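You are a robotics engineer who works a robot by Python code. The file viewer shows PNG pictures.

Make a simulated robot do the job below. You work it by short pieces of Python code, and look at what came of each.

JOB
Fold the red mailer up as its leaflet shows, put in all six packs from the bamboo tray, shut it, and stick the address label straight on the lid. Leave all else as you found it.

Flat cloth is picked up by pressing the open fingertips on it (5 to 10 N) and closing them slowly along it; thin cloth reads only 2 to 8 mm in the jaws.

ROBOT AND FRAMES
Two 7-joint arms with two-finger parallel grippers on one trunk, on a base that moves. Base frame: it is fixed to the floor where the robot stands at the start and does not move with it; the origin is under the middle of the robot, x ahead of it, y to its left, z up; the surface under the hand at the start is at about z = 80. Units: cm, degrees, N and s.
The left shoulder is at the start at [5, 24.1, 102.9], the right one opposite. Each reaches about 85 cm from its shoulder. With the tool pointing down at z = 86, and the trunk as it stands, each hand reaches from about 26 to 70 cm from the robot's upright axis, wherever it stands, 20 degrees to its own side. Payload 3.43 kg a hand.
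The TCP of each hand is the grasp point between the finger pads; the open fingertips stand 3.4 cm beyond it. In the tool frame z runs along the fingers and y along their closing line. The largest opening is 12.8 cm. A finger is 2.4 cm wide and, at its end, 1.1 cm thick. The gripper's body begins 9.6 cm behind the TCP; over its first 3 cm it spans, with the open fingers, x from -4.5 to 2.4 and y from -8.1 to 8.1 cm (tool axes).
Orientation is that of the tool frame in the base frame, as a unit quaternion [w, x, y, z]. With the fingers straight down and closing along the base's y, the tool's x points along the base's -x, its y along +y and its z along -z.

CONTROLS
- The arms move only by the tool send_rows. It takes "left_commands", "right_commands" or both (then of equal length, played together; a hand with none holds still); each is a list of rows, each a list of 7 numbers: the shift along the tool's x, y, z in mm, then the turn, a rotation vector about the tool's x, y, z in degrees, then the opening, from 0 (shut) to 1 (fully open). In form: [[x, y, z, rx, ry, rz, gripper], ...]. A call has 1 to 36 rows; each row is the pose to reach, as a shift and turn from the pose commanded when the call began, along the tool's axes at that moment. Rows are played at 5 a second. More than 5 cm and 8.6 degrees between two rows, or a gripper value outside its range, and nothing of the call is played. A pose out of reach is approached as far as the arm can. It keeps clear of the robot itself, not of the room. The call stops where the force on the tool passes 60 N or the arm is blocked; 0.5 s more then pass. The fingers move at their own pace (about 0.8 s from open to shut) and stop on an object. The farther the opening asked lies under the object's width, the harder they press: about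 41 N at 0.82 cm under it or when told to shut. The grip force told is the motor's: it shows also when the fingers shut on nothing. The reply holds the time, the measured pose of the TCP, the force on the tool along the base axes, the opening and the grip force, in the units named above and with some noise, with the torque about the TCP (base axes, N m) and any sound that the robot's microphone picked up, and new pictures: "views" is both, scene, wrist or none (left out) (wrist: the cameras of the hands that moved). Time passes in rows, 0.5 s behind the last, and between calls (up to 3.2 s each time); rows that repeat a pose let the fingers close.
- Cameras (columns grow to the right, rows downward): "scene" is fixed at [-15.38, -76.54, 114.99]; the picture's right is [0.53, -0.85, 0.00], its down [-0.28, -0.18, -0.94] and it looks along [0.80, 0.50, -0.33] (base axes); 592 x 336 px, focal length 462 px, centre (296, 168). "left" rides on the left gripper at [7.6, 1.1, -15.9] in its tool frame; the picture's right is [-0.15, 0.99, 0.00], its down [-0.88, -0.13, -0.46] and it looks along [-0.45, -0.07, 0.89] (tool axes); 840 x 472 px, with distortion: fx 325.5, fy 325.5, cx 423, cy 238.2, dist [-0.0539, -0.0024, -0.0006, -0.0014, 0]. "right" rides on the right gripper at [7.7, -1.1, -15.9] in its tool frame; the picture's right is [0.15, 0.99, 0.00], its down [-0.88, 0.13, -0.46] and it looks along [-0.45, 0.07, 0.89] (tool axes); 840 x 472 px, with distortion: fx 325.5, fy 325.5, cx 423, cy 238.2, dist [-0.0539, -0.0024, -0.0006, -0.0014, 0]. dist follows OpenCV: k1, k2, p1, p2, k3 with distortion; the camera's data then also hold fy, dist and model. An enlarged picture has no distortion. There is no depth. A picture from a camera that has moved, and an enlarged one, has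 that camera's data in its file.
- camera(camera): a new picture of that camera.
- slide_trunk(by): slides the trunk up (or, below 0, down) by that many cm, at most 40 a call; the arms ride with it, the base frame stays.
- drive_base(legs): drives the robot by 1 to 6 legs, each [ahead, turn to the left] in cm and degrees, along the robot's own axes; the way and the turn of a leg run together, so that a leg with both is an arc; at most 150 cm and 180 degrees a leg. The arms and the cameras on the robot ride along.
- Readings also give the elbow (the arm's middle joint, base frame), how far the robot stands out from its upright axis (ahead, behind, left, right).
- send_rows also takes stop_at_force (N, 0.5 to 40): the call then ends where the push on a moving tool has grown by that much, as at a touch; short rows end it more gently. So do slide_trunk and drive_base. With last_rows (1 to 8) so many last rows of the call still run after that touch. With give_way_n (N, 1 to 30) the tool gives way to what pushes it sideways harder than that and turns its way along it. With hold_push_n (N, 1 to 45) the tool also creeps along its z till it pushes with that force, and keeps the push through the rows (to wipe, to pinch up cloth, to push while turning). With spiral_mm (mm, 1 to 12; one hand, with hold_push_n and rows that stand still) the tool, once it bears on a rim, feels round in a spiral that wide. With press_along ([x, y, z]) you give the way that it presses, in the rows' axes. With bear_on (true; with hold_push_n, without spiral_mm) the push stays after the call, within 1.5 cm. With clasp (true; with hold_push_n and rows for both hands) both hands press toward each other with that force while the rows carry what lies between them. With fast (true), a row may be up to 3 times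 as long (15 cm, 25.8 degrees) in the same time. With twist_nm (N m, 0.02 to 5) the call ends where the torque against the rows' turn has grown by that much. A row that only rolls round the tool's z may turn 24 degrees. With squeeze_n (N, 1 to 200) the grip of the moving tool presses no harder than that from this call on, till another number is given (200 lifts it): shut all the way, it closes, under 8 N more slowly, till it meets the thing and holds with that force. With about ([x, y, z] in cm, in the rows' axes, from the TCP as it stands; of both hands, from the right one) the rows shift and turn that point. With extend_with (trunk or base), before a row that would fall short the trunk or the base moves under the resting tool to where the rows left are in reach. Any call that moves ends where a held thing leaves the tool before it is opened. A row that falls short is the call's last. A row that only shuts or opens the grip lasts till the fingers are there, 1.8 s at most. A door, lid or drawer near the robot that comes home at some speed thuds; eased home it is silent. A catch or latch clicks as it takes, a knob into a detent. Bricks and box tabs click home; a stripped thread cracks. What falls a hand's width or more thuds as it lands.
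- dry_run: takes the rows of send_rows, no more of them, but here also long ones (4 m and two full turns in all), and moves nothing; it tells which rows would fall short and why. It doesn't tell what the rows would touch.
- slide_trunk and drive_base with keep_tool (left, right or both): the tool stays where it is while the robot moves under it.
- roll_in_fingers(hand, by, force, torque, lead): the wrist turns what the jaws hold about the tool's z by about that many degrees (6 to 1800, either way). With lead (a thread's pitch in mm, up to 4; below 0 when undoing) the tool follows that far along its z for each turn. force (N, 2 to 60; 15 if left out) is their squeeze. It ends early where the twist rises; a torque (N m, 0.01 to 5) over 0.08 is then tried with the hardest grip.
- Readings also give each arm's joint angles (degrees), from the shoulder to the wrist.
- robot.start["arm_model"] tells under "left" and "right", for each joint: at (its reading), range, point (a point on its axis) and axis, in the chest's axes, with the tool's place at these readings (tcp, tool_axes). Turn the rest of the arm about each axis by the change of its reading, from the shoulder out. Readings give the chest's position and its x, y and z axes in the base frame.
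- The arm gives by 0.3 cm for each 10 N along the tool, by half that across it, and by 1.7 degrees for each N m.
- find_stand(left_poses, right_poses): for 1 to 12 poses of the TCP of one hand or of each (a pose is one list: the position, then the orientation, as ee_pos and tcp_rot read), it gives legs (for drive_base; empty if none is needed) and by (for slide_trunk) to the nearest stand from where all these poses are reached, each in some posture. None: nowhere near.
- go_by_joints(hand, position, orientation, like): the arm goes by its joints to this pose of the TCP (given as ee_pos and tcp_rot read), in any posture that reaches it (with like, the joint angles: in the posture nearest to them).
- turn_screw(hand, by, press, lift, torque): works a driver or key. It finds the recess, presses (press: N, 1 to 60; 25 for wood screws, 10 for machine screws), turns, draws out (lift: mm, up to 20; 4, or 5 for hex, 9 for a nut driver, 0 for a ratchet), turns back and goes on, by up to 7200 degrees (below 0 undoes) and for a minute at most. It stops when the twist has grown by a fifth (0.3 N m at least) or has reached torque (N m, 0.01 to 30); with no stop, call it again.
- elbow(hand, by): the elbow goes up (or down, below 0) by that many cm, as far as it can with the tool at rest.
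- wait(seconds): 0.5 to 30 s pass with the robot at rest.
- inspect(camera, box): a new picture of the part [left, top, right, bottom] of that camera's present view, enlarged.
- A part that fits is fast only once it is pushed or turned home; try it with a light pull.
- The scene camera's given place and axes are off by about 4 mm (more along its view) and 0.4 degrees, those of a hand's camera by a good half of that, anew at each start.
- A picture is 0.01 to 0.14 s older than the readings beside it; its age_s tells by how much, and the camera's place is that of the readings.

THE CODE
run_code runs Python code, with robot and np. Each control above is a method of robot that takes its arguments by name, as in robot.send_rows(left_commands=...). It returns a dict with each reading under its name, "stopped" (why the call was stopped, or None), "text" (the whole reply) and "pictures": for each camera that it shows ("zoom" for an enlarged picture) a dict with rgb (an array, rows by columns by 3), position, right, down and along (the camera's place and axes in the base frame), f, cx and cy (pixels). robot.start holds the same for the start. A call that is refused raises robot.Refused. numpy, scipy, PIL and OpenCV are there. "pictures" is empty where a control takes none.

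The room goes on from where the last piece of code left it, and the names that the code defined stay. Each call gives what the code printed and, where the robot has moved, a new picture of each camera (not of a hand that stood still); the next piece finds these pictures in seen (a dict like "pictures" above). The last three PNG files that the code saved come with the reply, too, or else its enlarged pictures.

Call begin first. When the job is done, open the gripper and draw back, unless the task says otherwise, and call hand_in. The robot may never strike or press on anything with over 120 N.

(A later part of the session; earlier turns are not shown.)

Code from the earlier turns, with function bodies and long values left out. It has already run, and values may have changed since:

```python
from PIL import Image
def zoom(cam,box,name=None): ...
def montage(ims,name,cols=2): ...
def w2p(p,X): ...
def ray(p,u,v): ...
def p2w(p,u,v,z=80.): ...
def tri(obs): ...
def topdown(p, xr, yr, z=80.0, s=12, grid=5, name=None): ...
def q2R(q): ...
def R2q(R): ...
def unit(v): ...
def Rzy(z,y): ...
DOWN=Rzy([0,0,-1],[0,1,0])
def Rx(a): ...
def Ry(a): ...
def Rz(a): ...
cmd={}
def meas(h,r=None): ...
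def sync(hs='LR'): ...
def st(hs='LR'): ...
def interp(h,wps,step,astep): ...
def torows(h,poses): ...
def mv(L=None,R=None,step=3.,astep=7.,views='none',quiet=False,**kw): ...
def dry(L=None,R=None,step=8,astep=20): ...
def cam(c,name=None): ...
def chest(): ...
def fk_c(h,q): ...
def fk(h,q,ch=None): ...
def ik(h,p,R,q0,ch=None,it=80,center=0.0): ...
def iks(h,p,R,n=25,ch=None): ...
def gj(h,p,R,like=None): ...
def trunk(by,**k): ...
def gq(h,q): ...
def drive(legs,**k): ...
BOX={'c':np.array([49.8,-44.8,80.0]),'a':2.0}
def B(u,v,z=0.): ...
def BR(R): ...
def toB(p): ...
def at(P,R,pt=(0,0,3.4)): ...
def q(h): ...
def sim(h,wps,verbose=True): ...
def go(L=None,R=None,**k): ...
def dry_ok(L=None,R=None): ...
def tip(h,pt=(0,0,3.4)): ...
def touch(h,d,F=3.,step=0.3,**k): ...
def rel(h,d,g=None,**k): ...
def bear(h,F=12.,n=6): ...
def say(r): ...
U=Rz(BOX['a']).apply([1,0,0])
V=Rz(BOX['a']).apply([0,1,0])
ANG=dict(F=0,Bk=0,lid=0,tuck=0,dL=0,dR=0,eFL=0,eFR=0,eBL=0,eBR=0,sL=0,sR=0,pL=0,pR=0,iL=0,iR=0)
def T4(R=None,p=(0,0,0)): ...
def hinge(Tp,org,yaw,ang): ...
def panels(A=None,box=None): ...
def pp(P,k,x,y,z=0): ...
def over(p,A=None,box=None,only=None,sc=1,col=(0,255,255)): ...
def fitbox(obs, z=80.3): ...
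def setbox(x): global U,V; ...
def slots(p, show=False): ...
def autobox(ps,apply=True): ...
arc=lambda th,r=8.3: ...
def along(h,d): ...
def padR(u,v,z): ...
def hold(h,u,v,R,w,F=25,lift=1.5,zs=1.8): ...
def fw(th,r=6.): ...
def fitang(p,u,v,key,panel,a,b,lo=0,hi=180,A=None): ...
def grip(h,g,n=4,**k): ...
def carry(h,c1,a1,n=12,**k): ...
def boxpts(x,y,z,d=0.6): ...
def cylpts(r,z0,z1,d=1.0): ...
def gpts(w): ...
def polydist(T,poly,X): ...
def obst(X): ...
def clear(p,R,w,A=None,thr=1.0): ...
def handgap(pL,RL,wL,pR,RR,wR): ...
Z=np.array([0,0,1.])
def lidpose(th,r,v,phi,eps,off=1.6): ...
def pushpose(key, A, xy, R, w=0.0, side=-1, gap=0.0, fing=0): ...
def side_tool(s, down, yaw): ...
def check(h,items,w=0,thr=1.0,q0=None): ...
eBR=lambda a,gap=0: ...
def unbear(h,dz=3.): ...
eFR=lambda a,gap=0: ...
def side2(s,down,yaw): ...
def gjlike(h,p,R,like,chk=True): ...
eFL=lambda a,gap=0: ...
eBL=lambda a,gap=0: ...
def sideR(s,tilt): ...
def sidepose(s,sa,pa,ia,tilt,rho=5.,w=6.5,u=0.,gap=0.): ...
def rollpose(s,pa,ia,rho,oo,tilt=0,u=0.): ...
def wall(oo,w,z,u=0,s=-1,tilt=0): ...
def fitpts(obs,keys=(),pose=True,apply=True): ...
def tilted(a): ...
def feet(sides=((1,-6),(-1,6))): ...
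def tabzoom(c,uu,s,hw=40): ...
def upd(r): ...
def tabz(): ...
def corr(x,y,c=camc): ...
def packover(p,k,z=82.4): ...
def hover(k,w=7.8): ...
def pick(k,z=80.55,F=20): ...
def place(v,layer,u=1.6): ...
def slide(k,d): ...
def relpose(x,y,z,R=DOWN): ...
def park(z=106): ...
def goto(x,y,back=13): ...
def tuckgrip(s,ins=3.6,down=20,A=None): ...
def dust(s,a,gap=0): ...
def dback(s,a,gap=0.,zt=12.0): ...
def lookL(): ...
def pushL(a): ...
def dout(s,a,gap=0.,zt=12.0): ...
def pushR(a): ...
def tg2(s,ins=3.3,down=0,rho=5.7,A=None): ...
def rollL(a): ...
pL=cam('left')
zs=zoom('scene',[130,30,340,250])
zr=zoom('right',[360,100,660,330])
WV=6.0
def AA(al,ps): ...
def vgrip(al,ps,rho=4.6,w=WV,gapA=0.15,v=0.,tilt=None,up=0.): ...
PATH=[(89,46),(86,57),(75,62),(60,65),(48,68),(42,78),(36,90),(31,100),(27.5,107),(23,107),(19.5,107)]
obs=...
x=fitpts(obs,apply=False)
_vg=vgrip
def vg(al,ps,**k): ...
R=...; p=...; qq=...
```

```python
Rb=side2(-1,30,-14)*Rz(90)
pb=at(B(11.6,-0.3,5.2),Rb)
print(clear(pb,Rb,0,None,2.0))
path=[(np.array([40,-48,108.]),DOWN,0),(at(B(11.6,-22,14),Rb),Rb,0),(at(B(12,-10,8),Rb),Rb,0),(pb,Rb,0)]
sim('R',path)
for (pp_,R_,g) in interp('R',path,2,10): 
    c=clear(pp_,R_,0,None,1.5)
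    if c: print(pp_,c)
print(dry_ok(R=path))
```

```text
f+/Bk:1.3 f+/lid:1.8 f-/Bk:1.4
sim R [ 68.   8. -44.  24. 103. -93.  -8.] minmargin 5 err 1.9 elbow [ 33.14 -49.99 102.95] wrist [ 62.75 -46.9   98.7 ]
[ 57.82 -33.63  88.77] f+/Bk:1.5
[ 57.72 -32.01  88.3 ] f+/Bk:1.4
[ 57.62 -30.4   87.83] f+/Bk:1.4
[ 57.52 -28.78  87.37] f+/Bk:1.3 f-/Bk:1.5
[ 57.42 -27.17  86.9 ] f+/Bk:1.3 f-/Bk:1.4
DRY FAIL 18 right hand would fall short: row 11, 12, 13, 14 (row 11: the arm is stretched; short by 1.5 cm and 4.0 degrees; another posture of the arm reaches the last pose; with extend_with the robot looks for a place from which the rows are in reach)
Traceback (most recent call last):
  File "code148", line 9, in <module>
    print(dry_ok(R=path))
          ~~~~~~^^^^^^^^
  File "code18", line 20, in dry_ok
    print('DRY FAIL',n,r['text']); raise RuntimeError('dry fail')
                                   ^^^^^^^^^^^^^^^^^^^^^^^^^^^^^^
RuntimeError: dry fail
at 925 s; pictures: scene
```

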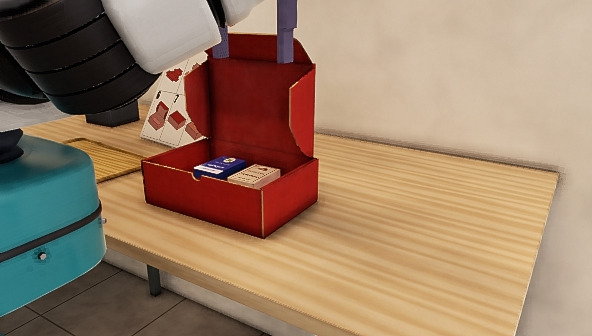

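```python
Rb=side2(-1,30,-13)*Rz(90); Rb0=side2(-1,35,0)*Rz(90); Rb1=side2(-1,35,-8)*Rz(90)
pb=at(B(11.2,-0.3,5.2),Rb)
path=[(np.array([40,-48,108.]),DOWN,0),(at(B(12,-19,16),Rb0),Rb0,0),(at(B(13,-8,10),Rb1),Rb1,0),(pb,Rb,0)]
sim('R',path)
for (pp_,R_,g) in interp('R',path,2,10): 
    c=clear(pp_,R_,0,None,1.0)
    if c: print(pp_,c)
go(R=path); st()
pR=cam('right'); Image.fromarray(over(pR,sc=1.5)).save('r.png')
```

```text
sim R [ 66.  12. -49.  32. 108. -90.  -4.] minmargin 12 err 0.0 elbow [ 32.47 -51.97 101.91] wrist [ 61.95 -47.01  98.7 ]
[ 56.97 -27.19  86.9 ] f+/Bk:0.9 f-/Bk:1.0
L p [ 48.9   -3.1  110.73] z [ 0.25 -0.94 -0.25] y [0.71 0.01 0.7 ] F [-0.6, 0.5, -0.3] T [0.01, -0.01, -0.03] w 3.2 g 0.1 J [57.9, 67.3, -43.5, 98.4, 140.6, -58.9, -105.2] el [16.07, 28.93, 107.68]
R p [ 57.01 -27.31  87.16] z [-0.21  0.84 -0.5 ] y [-0.12  0.49  0.87] F [0.2, 0.4, -0.7] T [0.03, 0.0, -0.01] w 0.0 g 30.0 J [72.6, 15.3, -77.8, 31.7, 135.6, -83.4, -8.0] el [33.1, -53.39, 104.95]
at 930 s; pictures: scene, right, r.png
```

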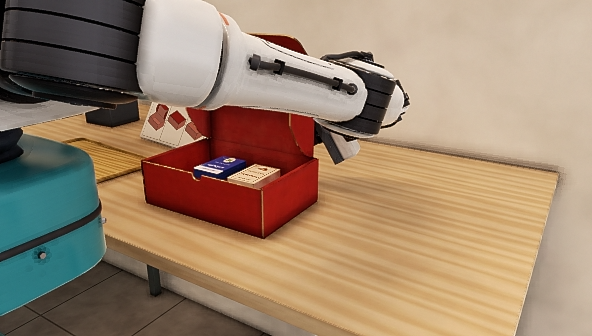

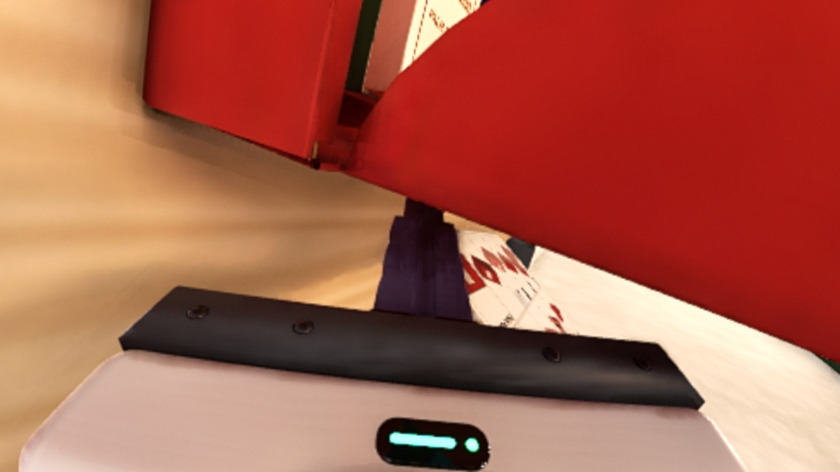

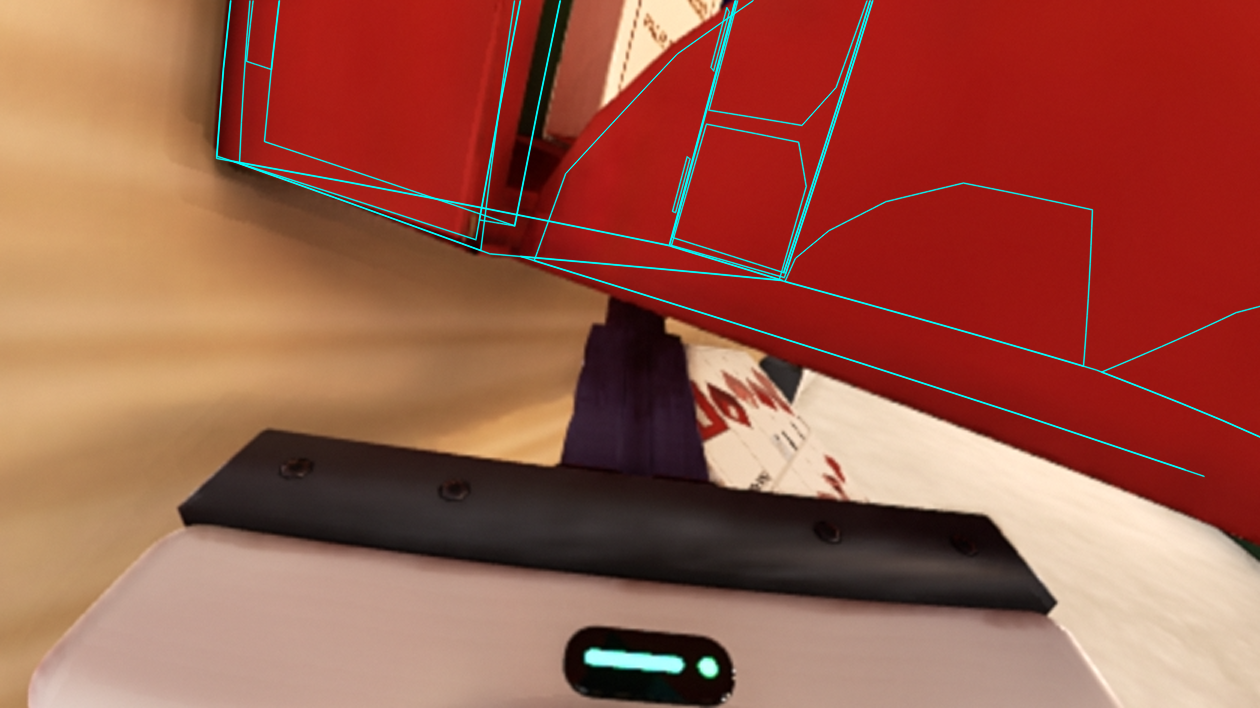

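```python
p,R,g=cmd['R']
mv(R=[(p-U*3.8,R,0)],step=0.35,quiet=True); st()
setbox([BOX['c'][0]-2.9,BOX['c'][1]-0.05,BOX['a']])
pv,Rv=vg(60,65)
pv=B(-9,3,29)
path=[(np.array([42,0,112.]),None,0.47),(np.array([36,-8,112.]),Rv,0.47),(pv,Rv,0.47)]
sim('L',path)
for (pp_,R_,g) in interp('L',path,2,10): 
    c=clear(pp_,R_,6,None,1.5)
    if c: print(pp_,c)
go(L=path); st()
pL=cam('left'); Image.fromarray(over(pL,sc=1.5)).save('l.png')
```

```text
L p [ 48.91  -3.11 110.72] z [ 0.25 -0.94 -0.25] y [0.71 0.01 0.7 ] F [0.8, -1.0, -0.3] T [0.02, 0.0, 0.0] w 3.2 g 0.0 J [58.0, 67.3, -43.5, 98.3, 140.6, -59.0, -105.2] el [16.07, 28.93, 107.68]
R p [ 53.13 -27.41  86.8 ] z [-0.21  0.84 -0.5 ] y [-0.12  0.48  0.87] F [1.5, 0.3, 0.0] T [0.02, -0.04, -0.02] w 0.0 g 30.0 J [70.3, 26.6, -80.4, 54.4, 136.7, -73.5, -1.6] el [31.14, -59.29, 104.26]
sim L [122.  17. -88. 102. 122. -94.  -2.] minmargin 10 err 0.01 elbow [ 29.71   8.24 129.51] wrist [ 33.09 -21.47 132.6 ]
L p [ 33.08 -21.62 109.18] z [-0.  0. -1.] y [ 1.    0.02 -0.  ] F [-0.3, -0.3, 0.3] T [-0.04, 0.02, 0.0] w 6.03 g 0.0 J [119.9, 16.4, -85.9, 101.7, 120.9, -96.2, -0.7] el [30.29, 7.93, 128.64]
R p [ 53.17 -27.29  86.87] z [-0.21  0.84 -0.5 ] y [-0.12  0.48  0.87] F [0.1, -0.4, 0.1] T [-0.01, 0.0, 0.02] w 0.0 g 29.3 J [70.9, 26.5, -81.6, 54.3, 137.9, -73.3, -2.0] el [31.05, -59.38, 104.14]
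at 937 s; pictures: scene, right, left, l.png
```

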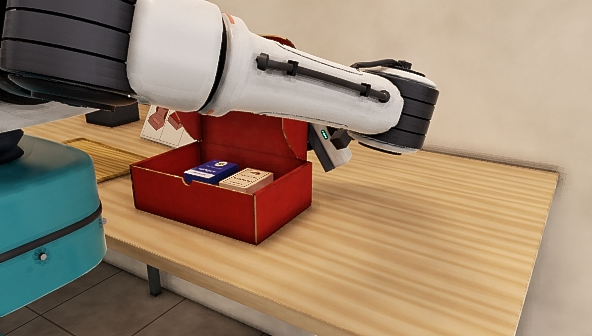

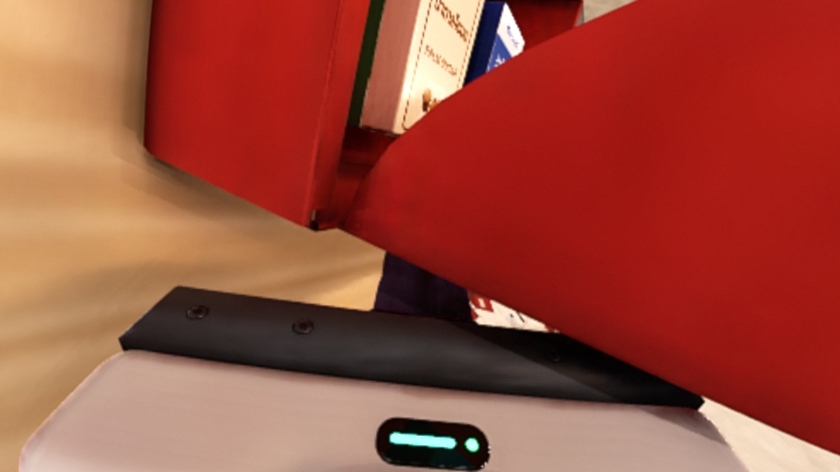

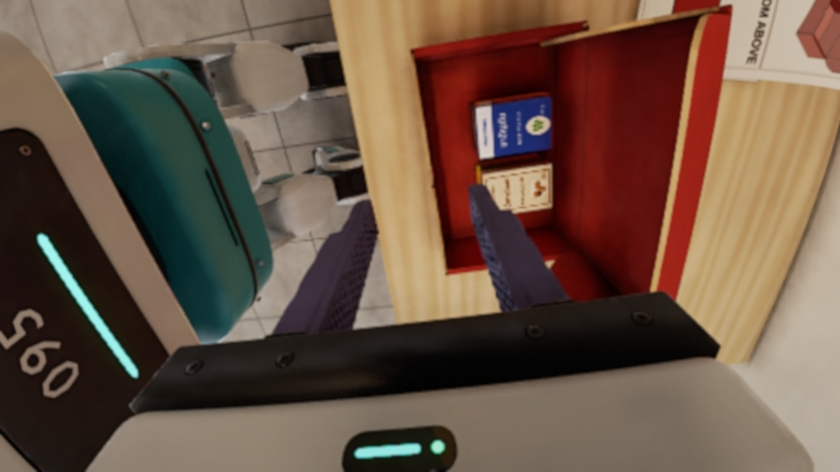

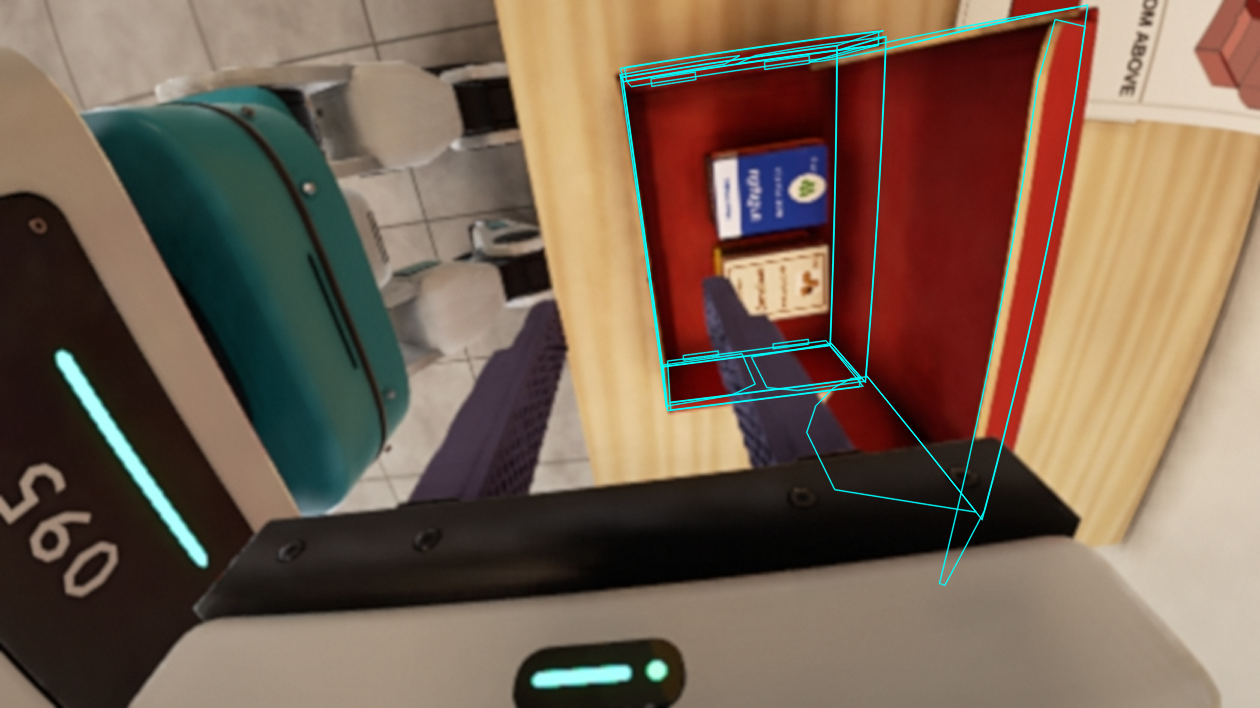

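```python
za=zoom('left',[395,0,615,110]); zb=zoom('left',[400,215,540,295]); zc=zoom('left',[560,0,760,110])
montage([za['rgb'],zb['rgb'],zc['rgb']],'z.png',1)
```

```text
at 937 s; pictures: z.png
```

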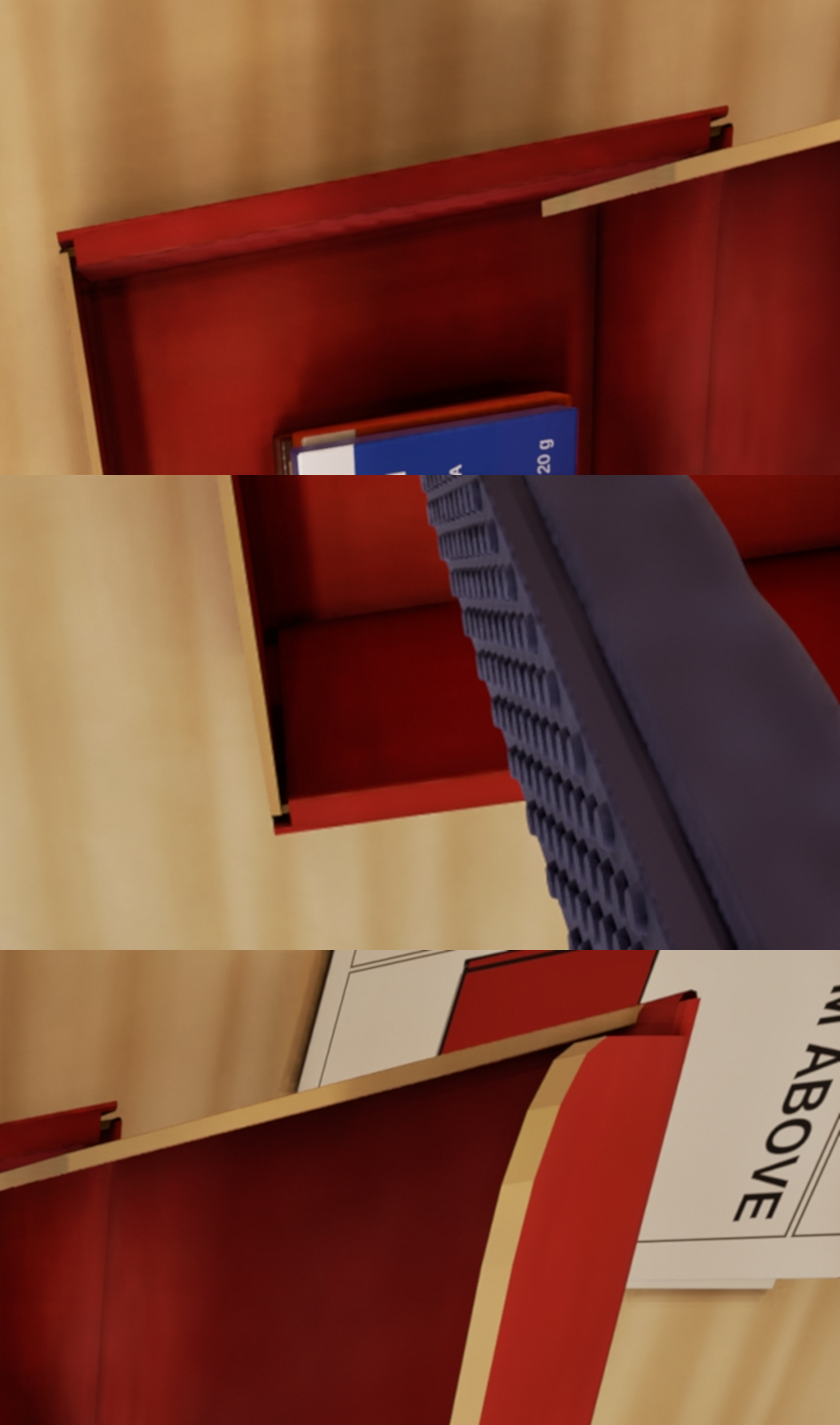

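```python
obs=[(za,64,253,'F',(8.3,-13,-0.15)),(za,59,238,'sL',(8.3,8.95,-0.15)),(za,727,112,'sL',(8.3,-8.95,-0.15)),(zb,277,340,'F',(8.3,13,-0.15)),(zb,275,355,'sR',(8.3,-8.95,-0.15)),
 (zc,699,48,'lid',(16.9,12.25,-0.3)),(zc,516,233,'tuck',(7.6,9.3,-0.15))]
x=fitpts(obs[:5])
print(fitang(zc,626,340,'lid','lid',(16.9,-12,-0.3),(16.9,12,-0.3),-20,30))
for u_,v_,zz in ((64,253,za),(732,127,za),(277,340,zb)):
    print(toB(p2w(zz,u_,v_,88.6)))
montage([over(za),over(zb),over(zc)],'z.png',1)
print('blocker tip',toB(tip('R')))
```

```text
fit [ 42.28 -24.56   2.1 ] res [0.05 0.2  0.35 0.17 0.27]
[(np.float64(1.0), np.float64(0.0))]
[-8.76 12.97  8.6 ]
[ 8.77 12.97  8.6 ]
[ -8.77 -12.8    8.6 ]
blocker tip [10.16 -0.24  5.18]
at 937 s; pictures: z.png
```

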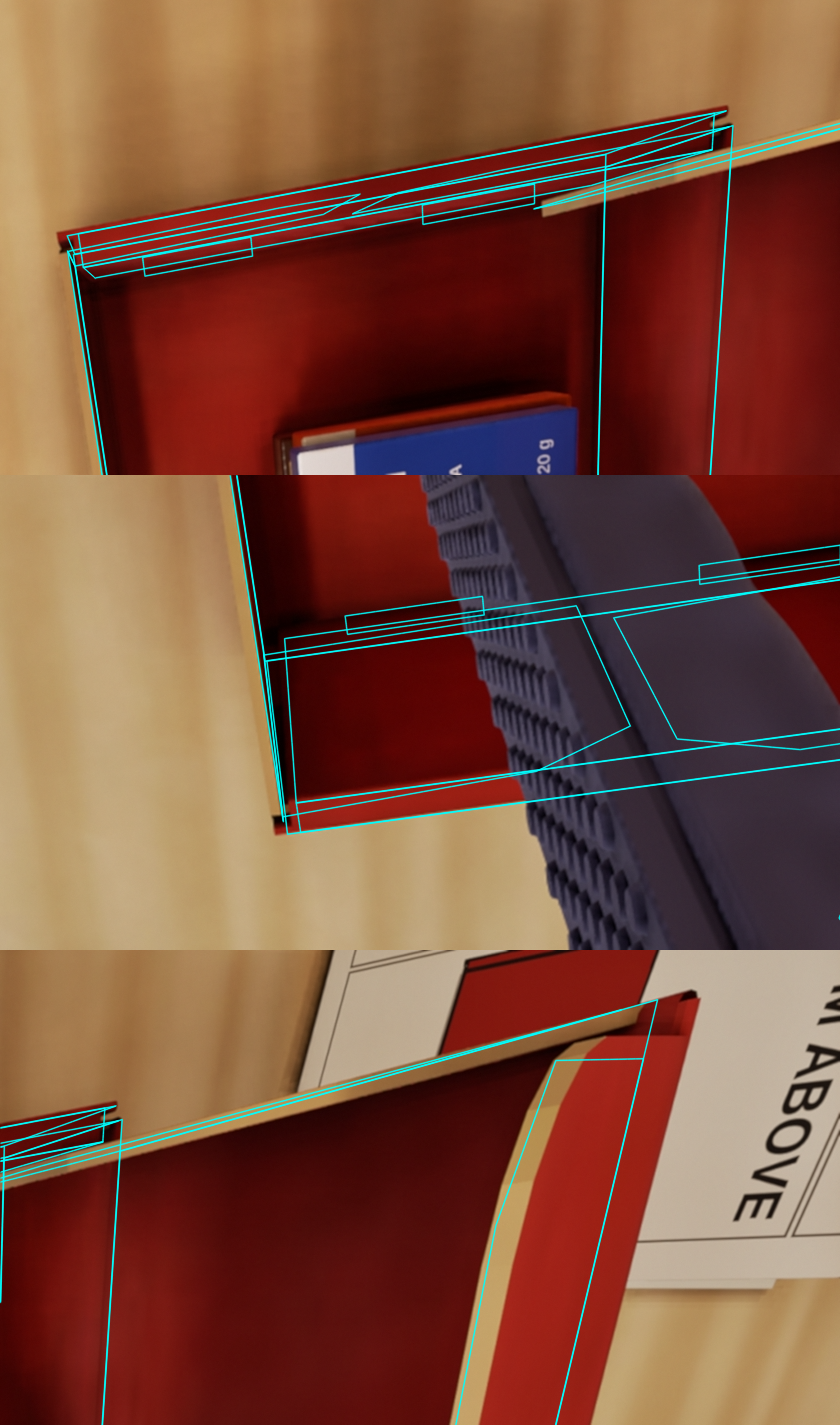

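```python
ANG['Bk']=90.5; ANG['lid']=-0.5; ANG['tuck']=47
G=WV/12.8
p0,R0=vg(90,47,up=1.5)
PATH=[(90,47),(86,57),(75,62),(60,65),(48,68),(42,78),(36,90),(31,100),(27.5,107),(23,107),(19.5,107)]
def seg(a,b,n): return [tuple(np.array(a)+(np.array(b)-np.array(a))*i/n) for i in range(1,n+1)]
pre=[(B(-4,0,36),R0,G),(p0+Z*1.5-U*2,R0,G),(p0,R0,G)]
full=pre+[(*vg(*x),G) for x in PATH]
sim('L',full); print(dry_ok(L=full))
go(L=pre); st()
pL=cam('left'); Image.fromarray(over(pL,sc=1.5)).save('l.png')
```

```text
sim L [ 116.   -0. -106.  126.   73.  -84.   40.] minmargin 7 err 0.0 elbow [ 32.25  -0.76 126.43] wrist [ 21.   -25.34 113.27]
True
L p [ 50.89 -24.11 114.5 ] z [-0.  0. -1.] y [ 1.    0.04 -0.  ] F [0.2, 0.1, -1.0] T [0.01, 0.01, -0.03] w 6.03 g 0.0 J [117.3, -5.8, -88.8, 40.0, 109.5, -109.4, -38.3] el [31.2, -4.34, 127.57]
R p [ 53.17 -27.31  86.87] z [-0.21  0.84 -0.5 ] y [-0.12  0.48  0.87] F [-0.4, -0.6, -0.4] T [0.01, 0.01, 0.07] w 0.0 g 29.8 J [70.9, 26.5, -81.6, 54.3, 137.9, -73.3, -2.0] el [31.05, -59.38, 104.14]
at 939 s; pictures: scene, left, l.png
```

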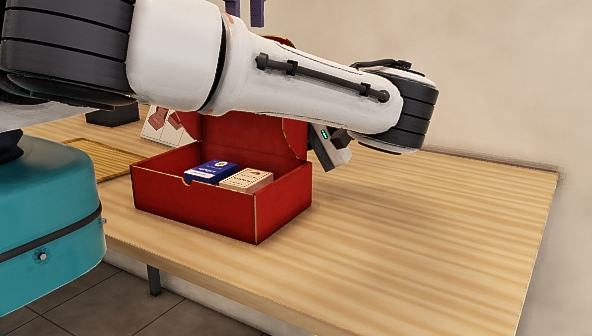

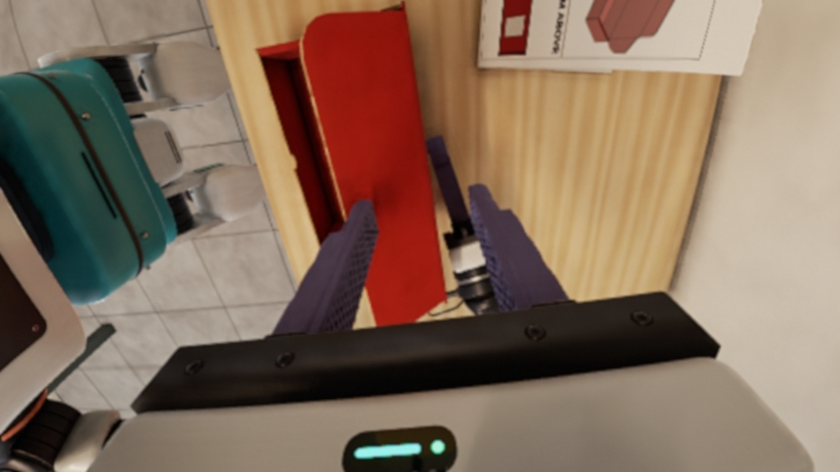

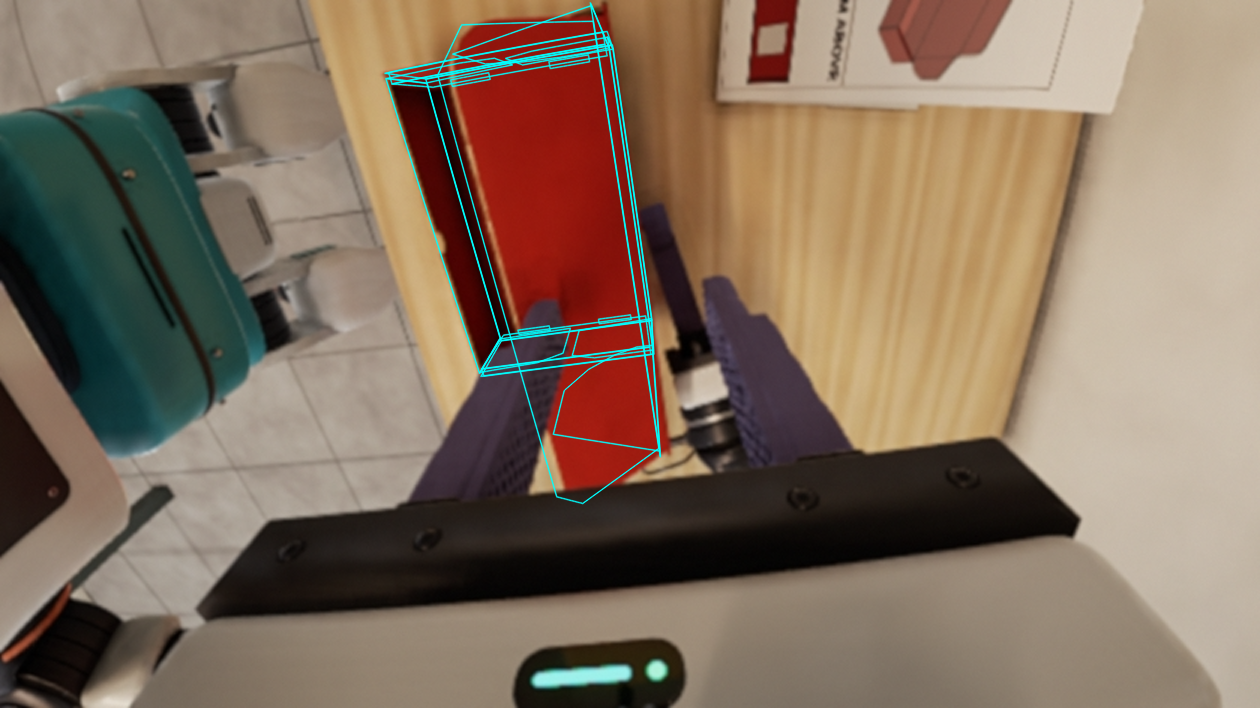

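```python
def runV(pts,n=3,**k):
    W=[]
    for a,b in zip(pts[:-1],pts[1:]): W+=[(*vg(*x,**k),G) for x in seg(a,b,n)]
    return mv(L=W,step=0.6,astep=2.5,quiet=True)
mv(L=[(*vg(90.7,47,up=0.5),G),(*vg(90.7,47),G)],step=0.6,quiet=True)
runV([(90.7,47),(86,57),(75,62)]); st()
p75=cam('left')
runV([(75,62),(60,65)]); st()
pL=cam('left'); pR=cam('right'); zs=zoom('scene',[110,60,340,250])
montage([over(p75,AA(75,62),only=['F','lid','tuck','sL']),over(pL,AA(60,65),only=['F','lid','tuck','sL']),over(zs,AA(60,65),sc=1.42,only=['F','lid','tuck','sR','dR','dL'])],'z.png',1)
```

```text
L p [ 45.21 -24.5  109.98] z [ 0.  0. -1.] y [1.   0.04 0.  ] F [0.4, 1.4, 1.1] T [0.02, 0.1, -0.07] w 6.03 g 0.0 J [115.5, 4.8, -88.9, 69.2, 113.0, -101.7, -20.8] el [32.08, 1.78, 126.86]
R p [ 53.16 -27.29  86.87] z [-0.21  0.84 -0.5 ] y [-0.12  0.48  0.87] F [0.0, 0.3, 0.0] T [0.0, 0.02, -0.02] w 0.0 g 30.3 J [71.0, 26.6, -81.6, 54.4, 137.9, -73.3, -2.0] el [31.05, -59.38, 104.14]
L p [ 40.76 -24.53 106.82] z [-0. -0. -1.] y [ 1.    0.04 -0.  ] F [0.8, 0.1, 1.9] T [0.05, 0.04, -0.01] w 6.03 g 0.1 J [114.7, 8.7, -89.8, 83.9, 114.0, -96.4, -11.2] el [32.27, 3.89, 126.06]
R p [ 53.16 -27.3   86.87] z [-0.21  0.84 -0.5 ] y [-0.12  0.48  0.87] F [0.2, -0.1, -0.4] T [-0.03, -0.03, -0.02] w 0.0 g 30.1 J [71.0, 26.6, -81.6, 54.5, 137.9, -73.3, -1.9] el [31.32, -59.43, 104.38]
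at 946 s; pictures: scene, left, z.png
```

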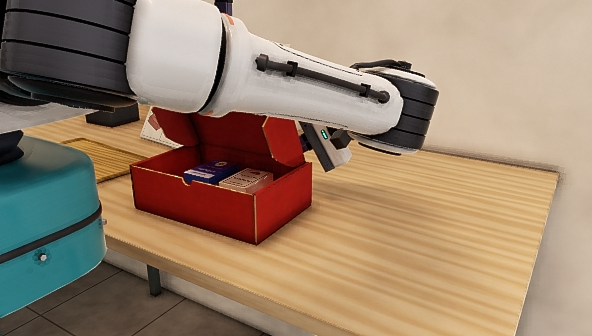

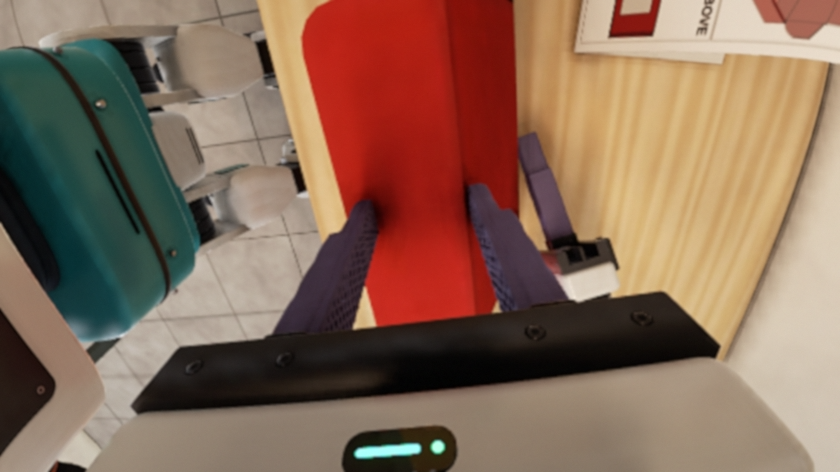

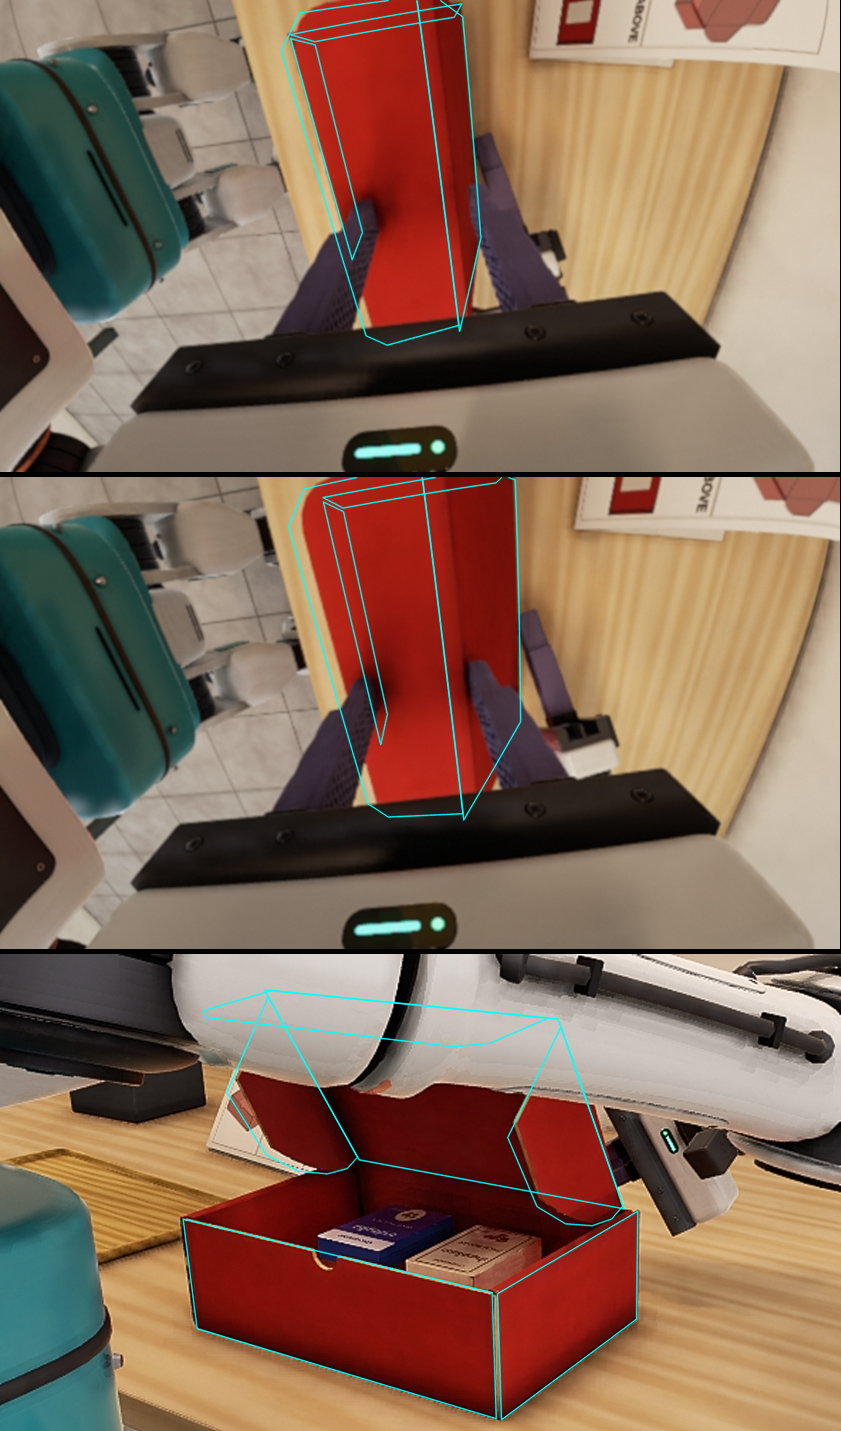

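```python
za=zoom('left',[290,110,540,250]); zr=zoom('right',[250,0,600,260])
ANG.update(AA(62.5,66))
montage([za['rgb'],over(za,only=['lid','tuck']),zr['rgb']],'z.png',1)
print(toB(meas('L')[0]+meas('L')[1].apply([0,-3,3.4])))
```

```text
[-4.53  0.08 23.43]
at 946 s; pictures: z.png
```

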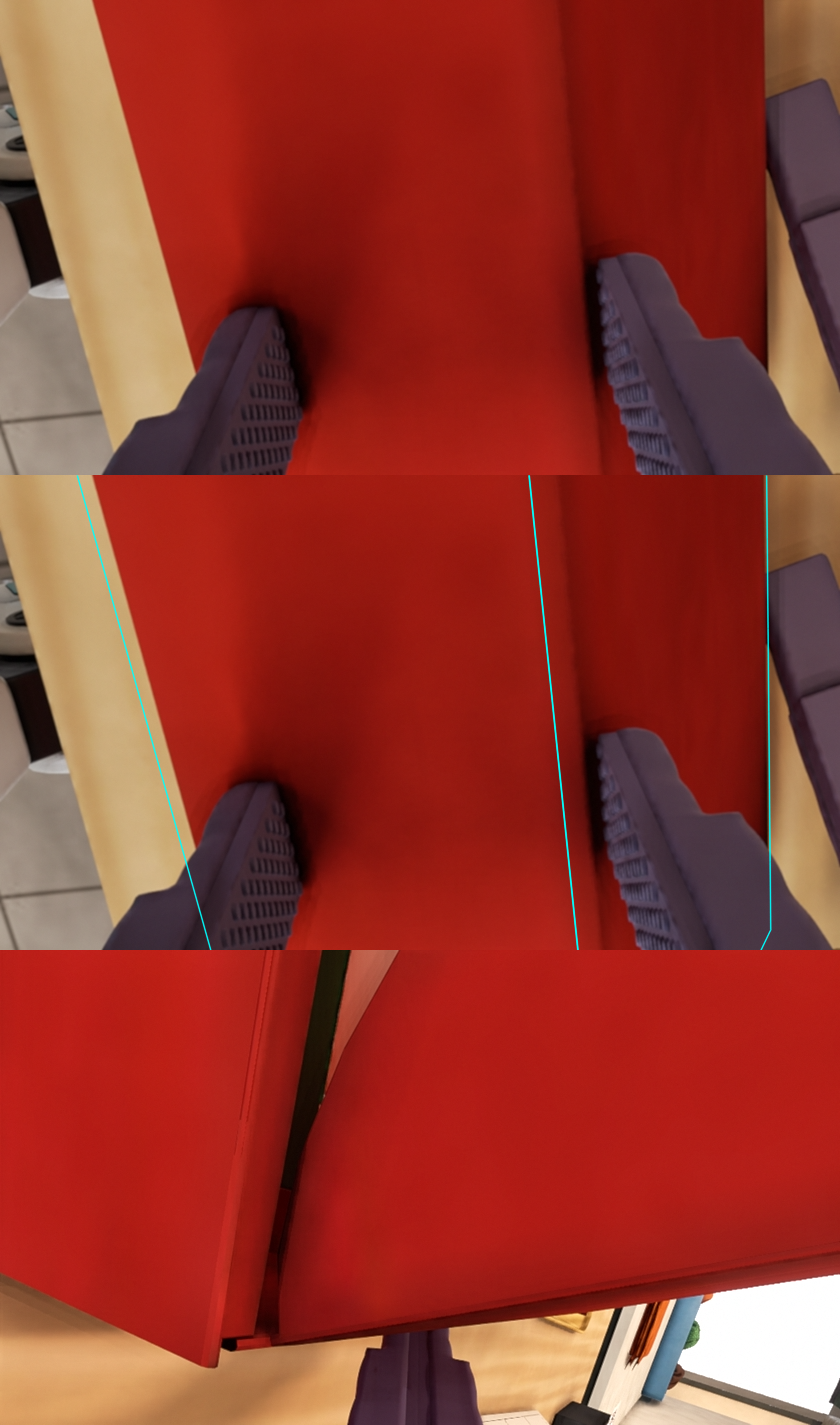

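```python
KV=dict(rho=5.5,w=7.0); G=7.0/12.8
PATH=[(62.5,66),(55,68),(48,71),(42,80),(36,91),(31,101),(28,107),(24,107),(21.5,107)]
for x in PATH:
    p,R=vg(*x,**KV); print(x,vgrip.t,'B',toB(vgrip.b),'A',toB(vgrip.a),'tip',toB(pp(panels(AA(*x)),'tuck',7.6,0,-0.3)),clear(p,R,7,AA(*x),0.8))
print(toB(cmd['L'][0]+cmd['L'][1].apply([0,-3,3.4])))
print(dry_ok(L=[(*vg(*x,**KV),G) for x in PATH]))
p,R,g=cmd['L']
mv(L=[(p+U*0.5,R,G)]*4,step=0.3,quiet=True)
runV(PATH[:4],**KV); st()
pL=cam('left'); pR=cam('right'); zs=zoom('scene',[110,60,340,250])
A_=AA(*PATH[3])
montage([over(pL,A_,only=['F','lid','tuck','sL']),over(pR,A_,only=['lid','sR','dR']),over(zs,A_,sc=1.42,only=['F','lid','tuck','sR','dR','dL'])],'z.png',1)
```

```text
(62.5, 66) 0 B [-4.73  0.   23.55] A [ 2.27  0.   23.55] tip [-6.83 -0.   23.43] f-/tuck:0.0
(55, 68) 0.0 B [-6.54  0.   21.5 ] A [ 0.46  0.   21.5 ] tip [-8.59 -0.   21.03] f+/lid:0.4 f-/tuck:0.0
(48, 71) 4.5 B [-7.91  0.   19.29] A [-0.93  0.   19.84] tip [-9.84  0.   18.47] f+/lid:0.2 f-/tuck:0.0
(42, 80) 14.25 B [-8.5  -0.   16.76] A [-1.72 -0.   18.48] tip [-10.16  -0.    15.47] f+/lid:0.2 f-/tuck:0.0
(36, 91) 22.5 B [-8.5  0.  14.2] A [-2.03 -0.   16.88] tip [-9.7   0.   12.48] f+/lid:0.2 f-/tuck:0.0
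(31, 101) 26.75 B [-8.07 -0.   12.24] A [-1.82 -0.   15.39] tip [-8.79  0.   10.26] f+/lid:0.2 f-/tuck:0.0
(28, 107) 28.0 B [-7.69  0.   11.19] A [-1.51  0.   14.48] tip [-8.09  0.    9.13] f+/lid:0.2 f-/tuck:0.0
(24, 107) 32.0 B [-7.83  0.   10.05] A [-1.89  0.   13.76] tip [-8.09 -0.    7.97] f+/lid:0.2 f-/tuck:0.0
(21.5, 107) 34.5 B [-7.88 -0.    9.33] A [-2.11 -0.   13.3 ] tip [-8.04 -0.    7.24] f+/lid:0.2 f-/F:0.1 f-/tuck:0.0
[-4.48  0.   23.13]
True
L p [ 36.34 -24.66 101.24] z [ 0.24  0.01 -0.97] y [0.97 0.04 0.24] F [-1.4, -0.8, 2.9] T [0.0, 0.05, 0.0] w 7.03 g 1.0 J [116.3, 10.6, -94.2, 108.9, 101.0, -85.0, 9.6] el [31.79, 4.99, 127.12]
R p [ 53.15 -27.31  86.88] z [-0.21  0.84 -0.5 ] y [-0.12  0.48  0.87] F [1.0, 0.4, -0.3] T [-0.02, -0.01, 0.0] w 0.0 g 29.2 J [70.9, 26.5, -81.6, 54.3, 137.9, -73.3, -2.0] el [31.05, -59.12, 104.23]
at 951 s; pictures: scene, left, z.png
```

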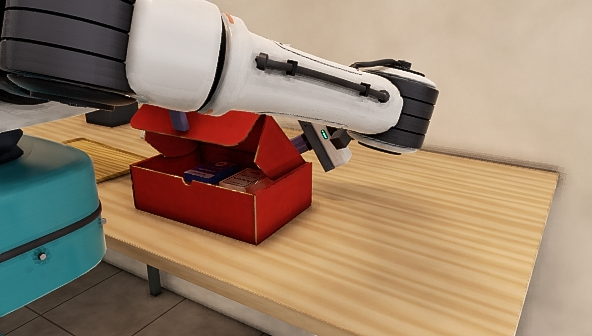

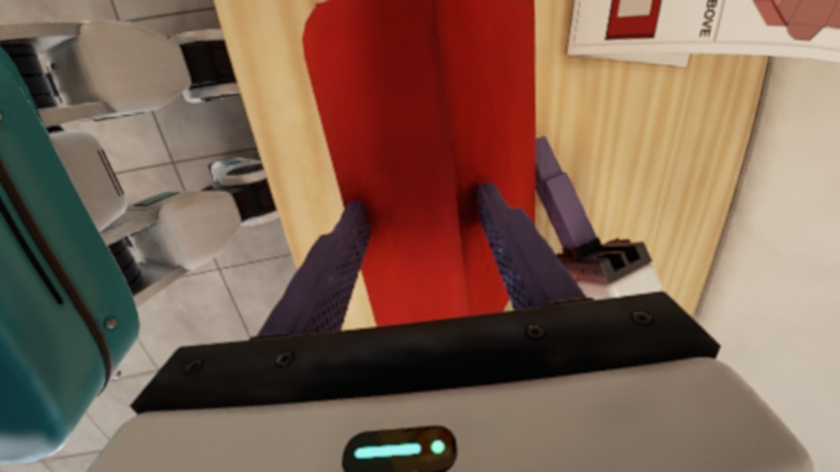

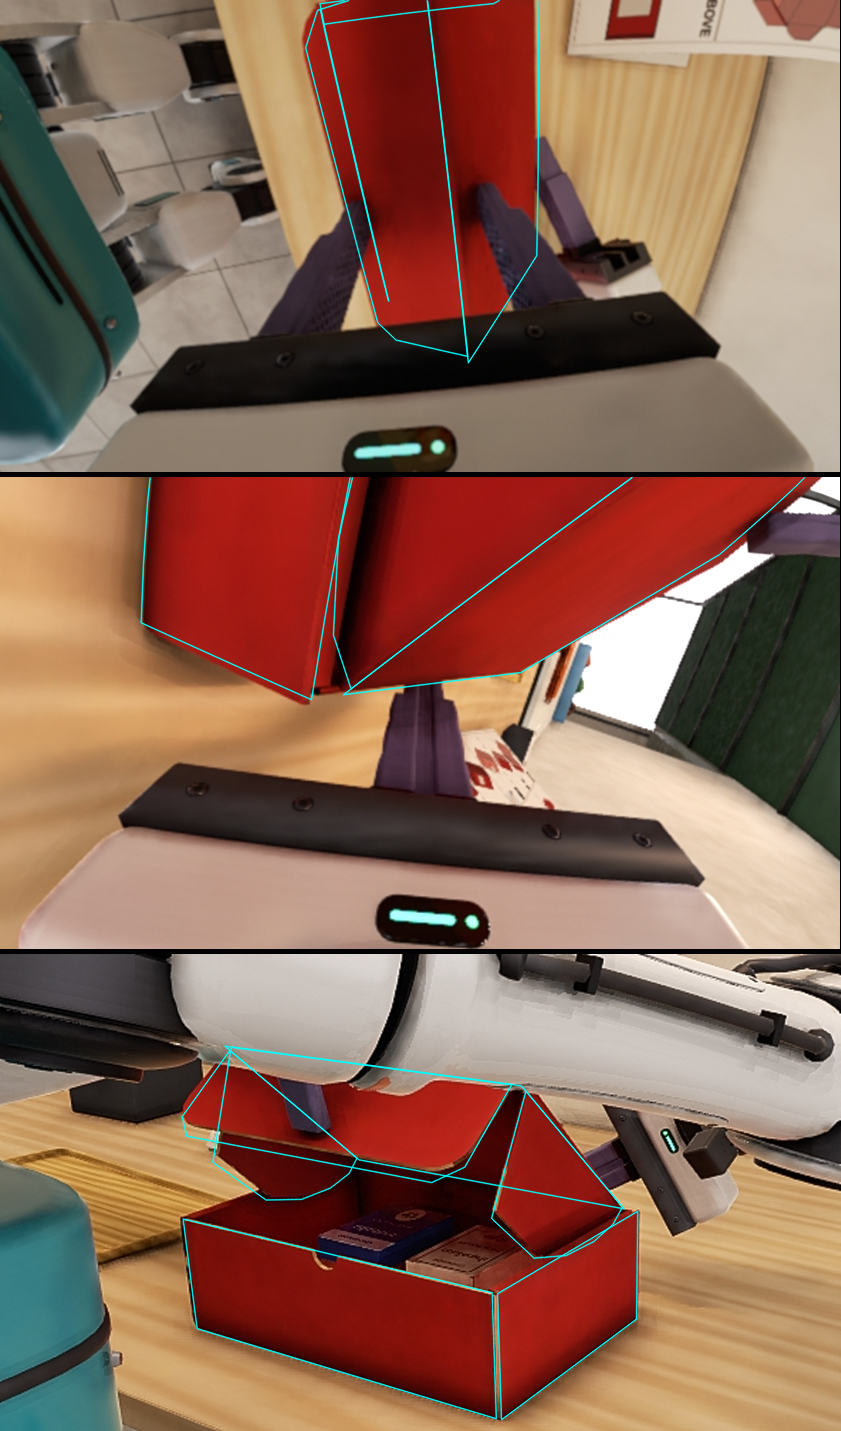

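```python
za=zoom('left',[290,110,540,250]); zs=zoom('scene',[120,95,290,190])
A_=AA(42.5,77)
montage([za['rgb'],over(za,A_,only=['lid','tuck']),over(zs,A_,sc=1.42,only=['lid','tuck'])],'z.png',1)
b=meas('L')[0]+meas('L')[1].apply([0,-3.5,3.4]); a=meas('L')[0]+meas('L')[1].apply([0,3.5,3.4])
P=panels(A_); print(np.linalg.inv(P['tuck'][0])@np.r_[b,1], np.linalg.inv(P['lid'][0])@np.r_[a,1])
```

```text
[ 5.47  0.11 -0.22  1.  ] [14.48  0.14 -0.55  1.  ]
at 951 s; pictures: z.png
```

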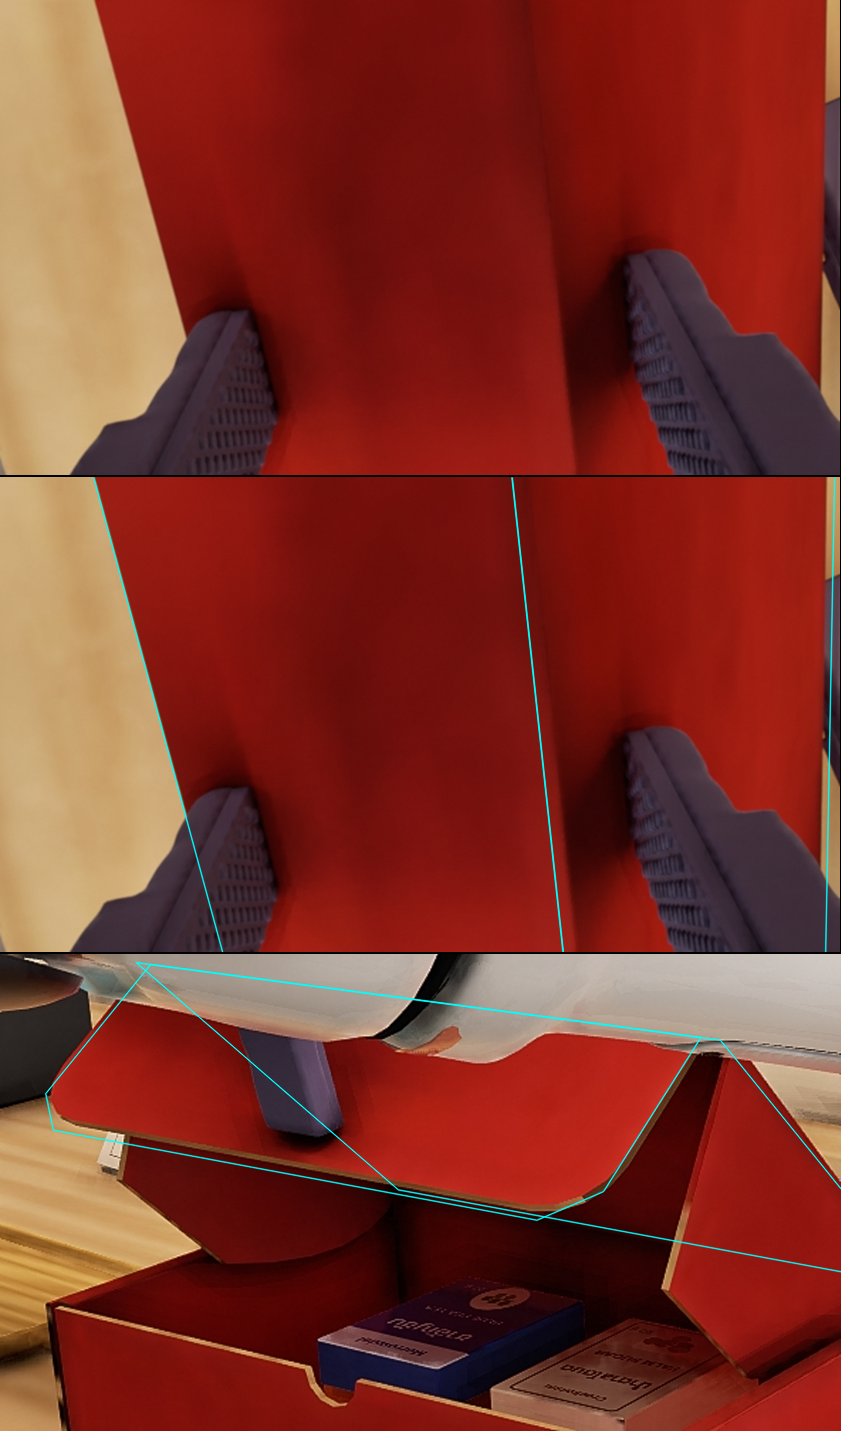

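```python
runV([(42,80),(36.5,92),(32,102)],**KV); st()
runV([(32,102),(29.5,108)],**KV); st()
za=zoom('left',[250,40,560,300]); zs=zoom('scene',[120,115,290,210])
A_=AA(30,105)
montage([za['rgb'],over(za,A_,only=['F','lid','tuck']),over(zs,A_,sc=1.42,only=['F','lid','tuck'])],'z.png',1)
```

```text
L p [ 35.93 -24.79  97.31] z [ 0.43  0.02 -0.9 ] y [0.9  0.03 0.43] F [-3.1, 1.6, 1.3] T [-0.01, 0.16, 0.0] w 7.03 g 0.2 J [117.7, 6.8, -100.6, 118.5, 87.6, -80.9, 23.6] el [31.69, 2.97, 127.22]
R p [ 53.17 -27.3   86.9 ] z [-0.21  0.84 -0.5 ] y [-0.12  0.48  0.87] F [1.8, -0.1, -0.4] T [0.0, 0.0, -0.03] w 0.0 g 30.0 J [71.0, 26.6, -81.6, 54.5, 137.9, -73.3, -1.9] el [30.94, -59.27, 104.35]
L p [ 36.24 -24.81  96.4 ] z [ 0.43  0.02 -0.9 ] y [0.9  0.03 0.43] F [-3.3, -0.5, 1.7] T [-0.03, 0.18, 0.01] w 7.04 g 1.6 J [116.8, 6.6, -101.9, 118.7, 85.6, -80.1, 24.2] el [32.1, 2.88, 127.03]
R p [ 53.17 -27.31  86.89] z [-0.21  0.84 -0.5 ] y [-0.12  0.48  0.87] F [0.4, -1.6, 0.1] T [0.03, -0.04, -0.02] w 0.0 g 29.6 J [71.0, 26.6, -81.6, 54.5, 137.9, -73.3, -1.9] el [30.94, -59.27, 104.35]
at 954 s; pictures: scene, left, z.png
```

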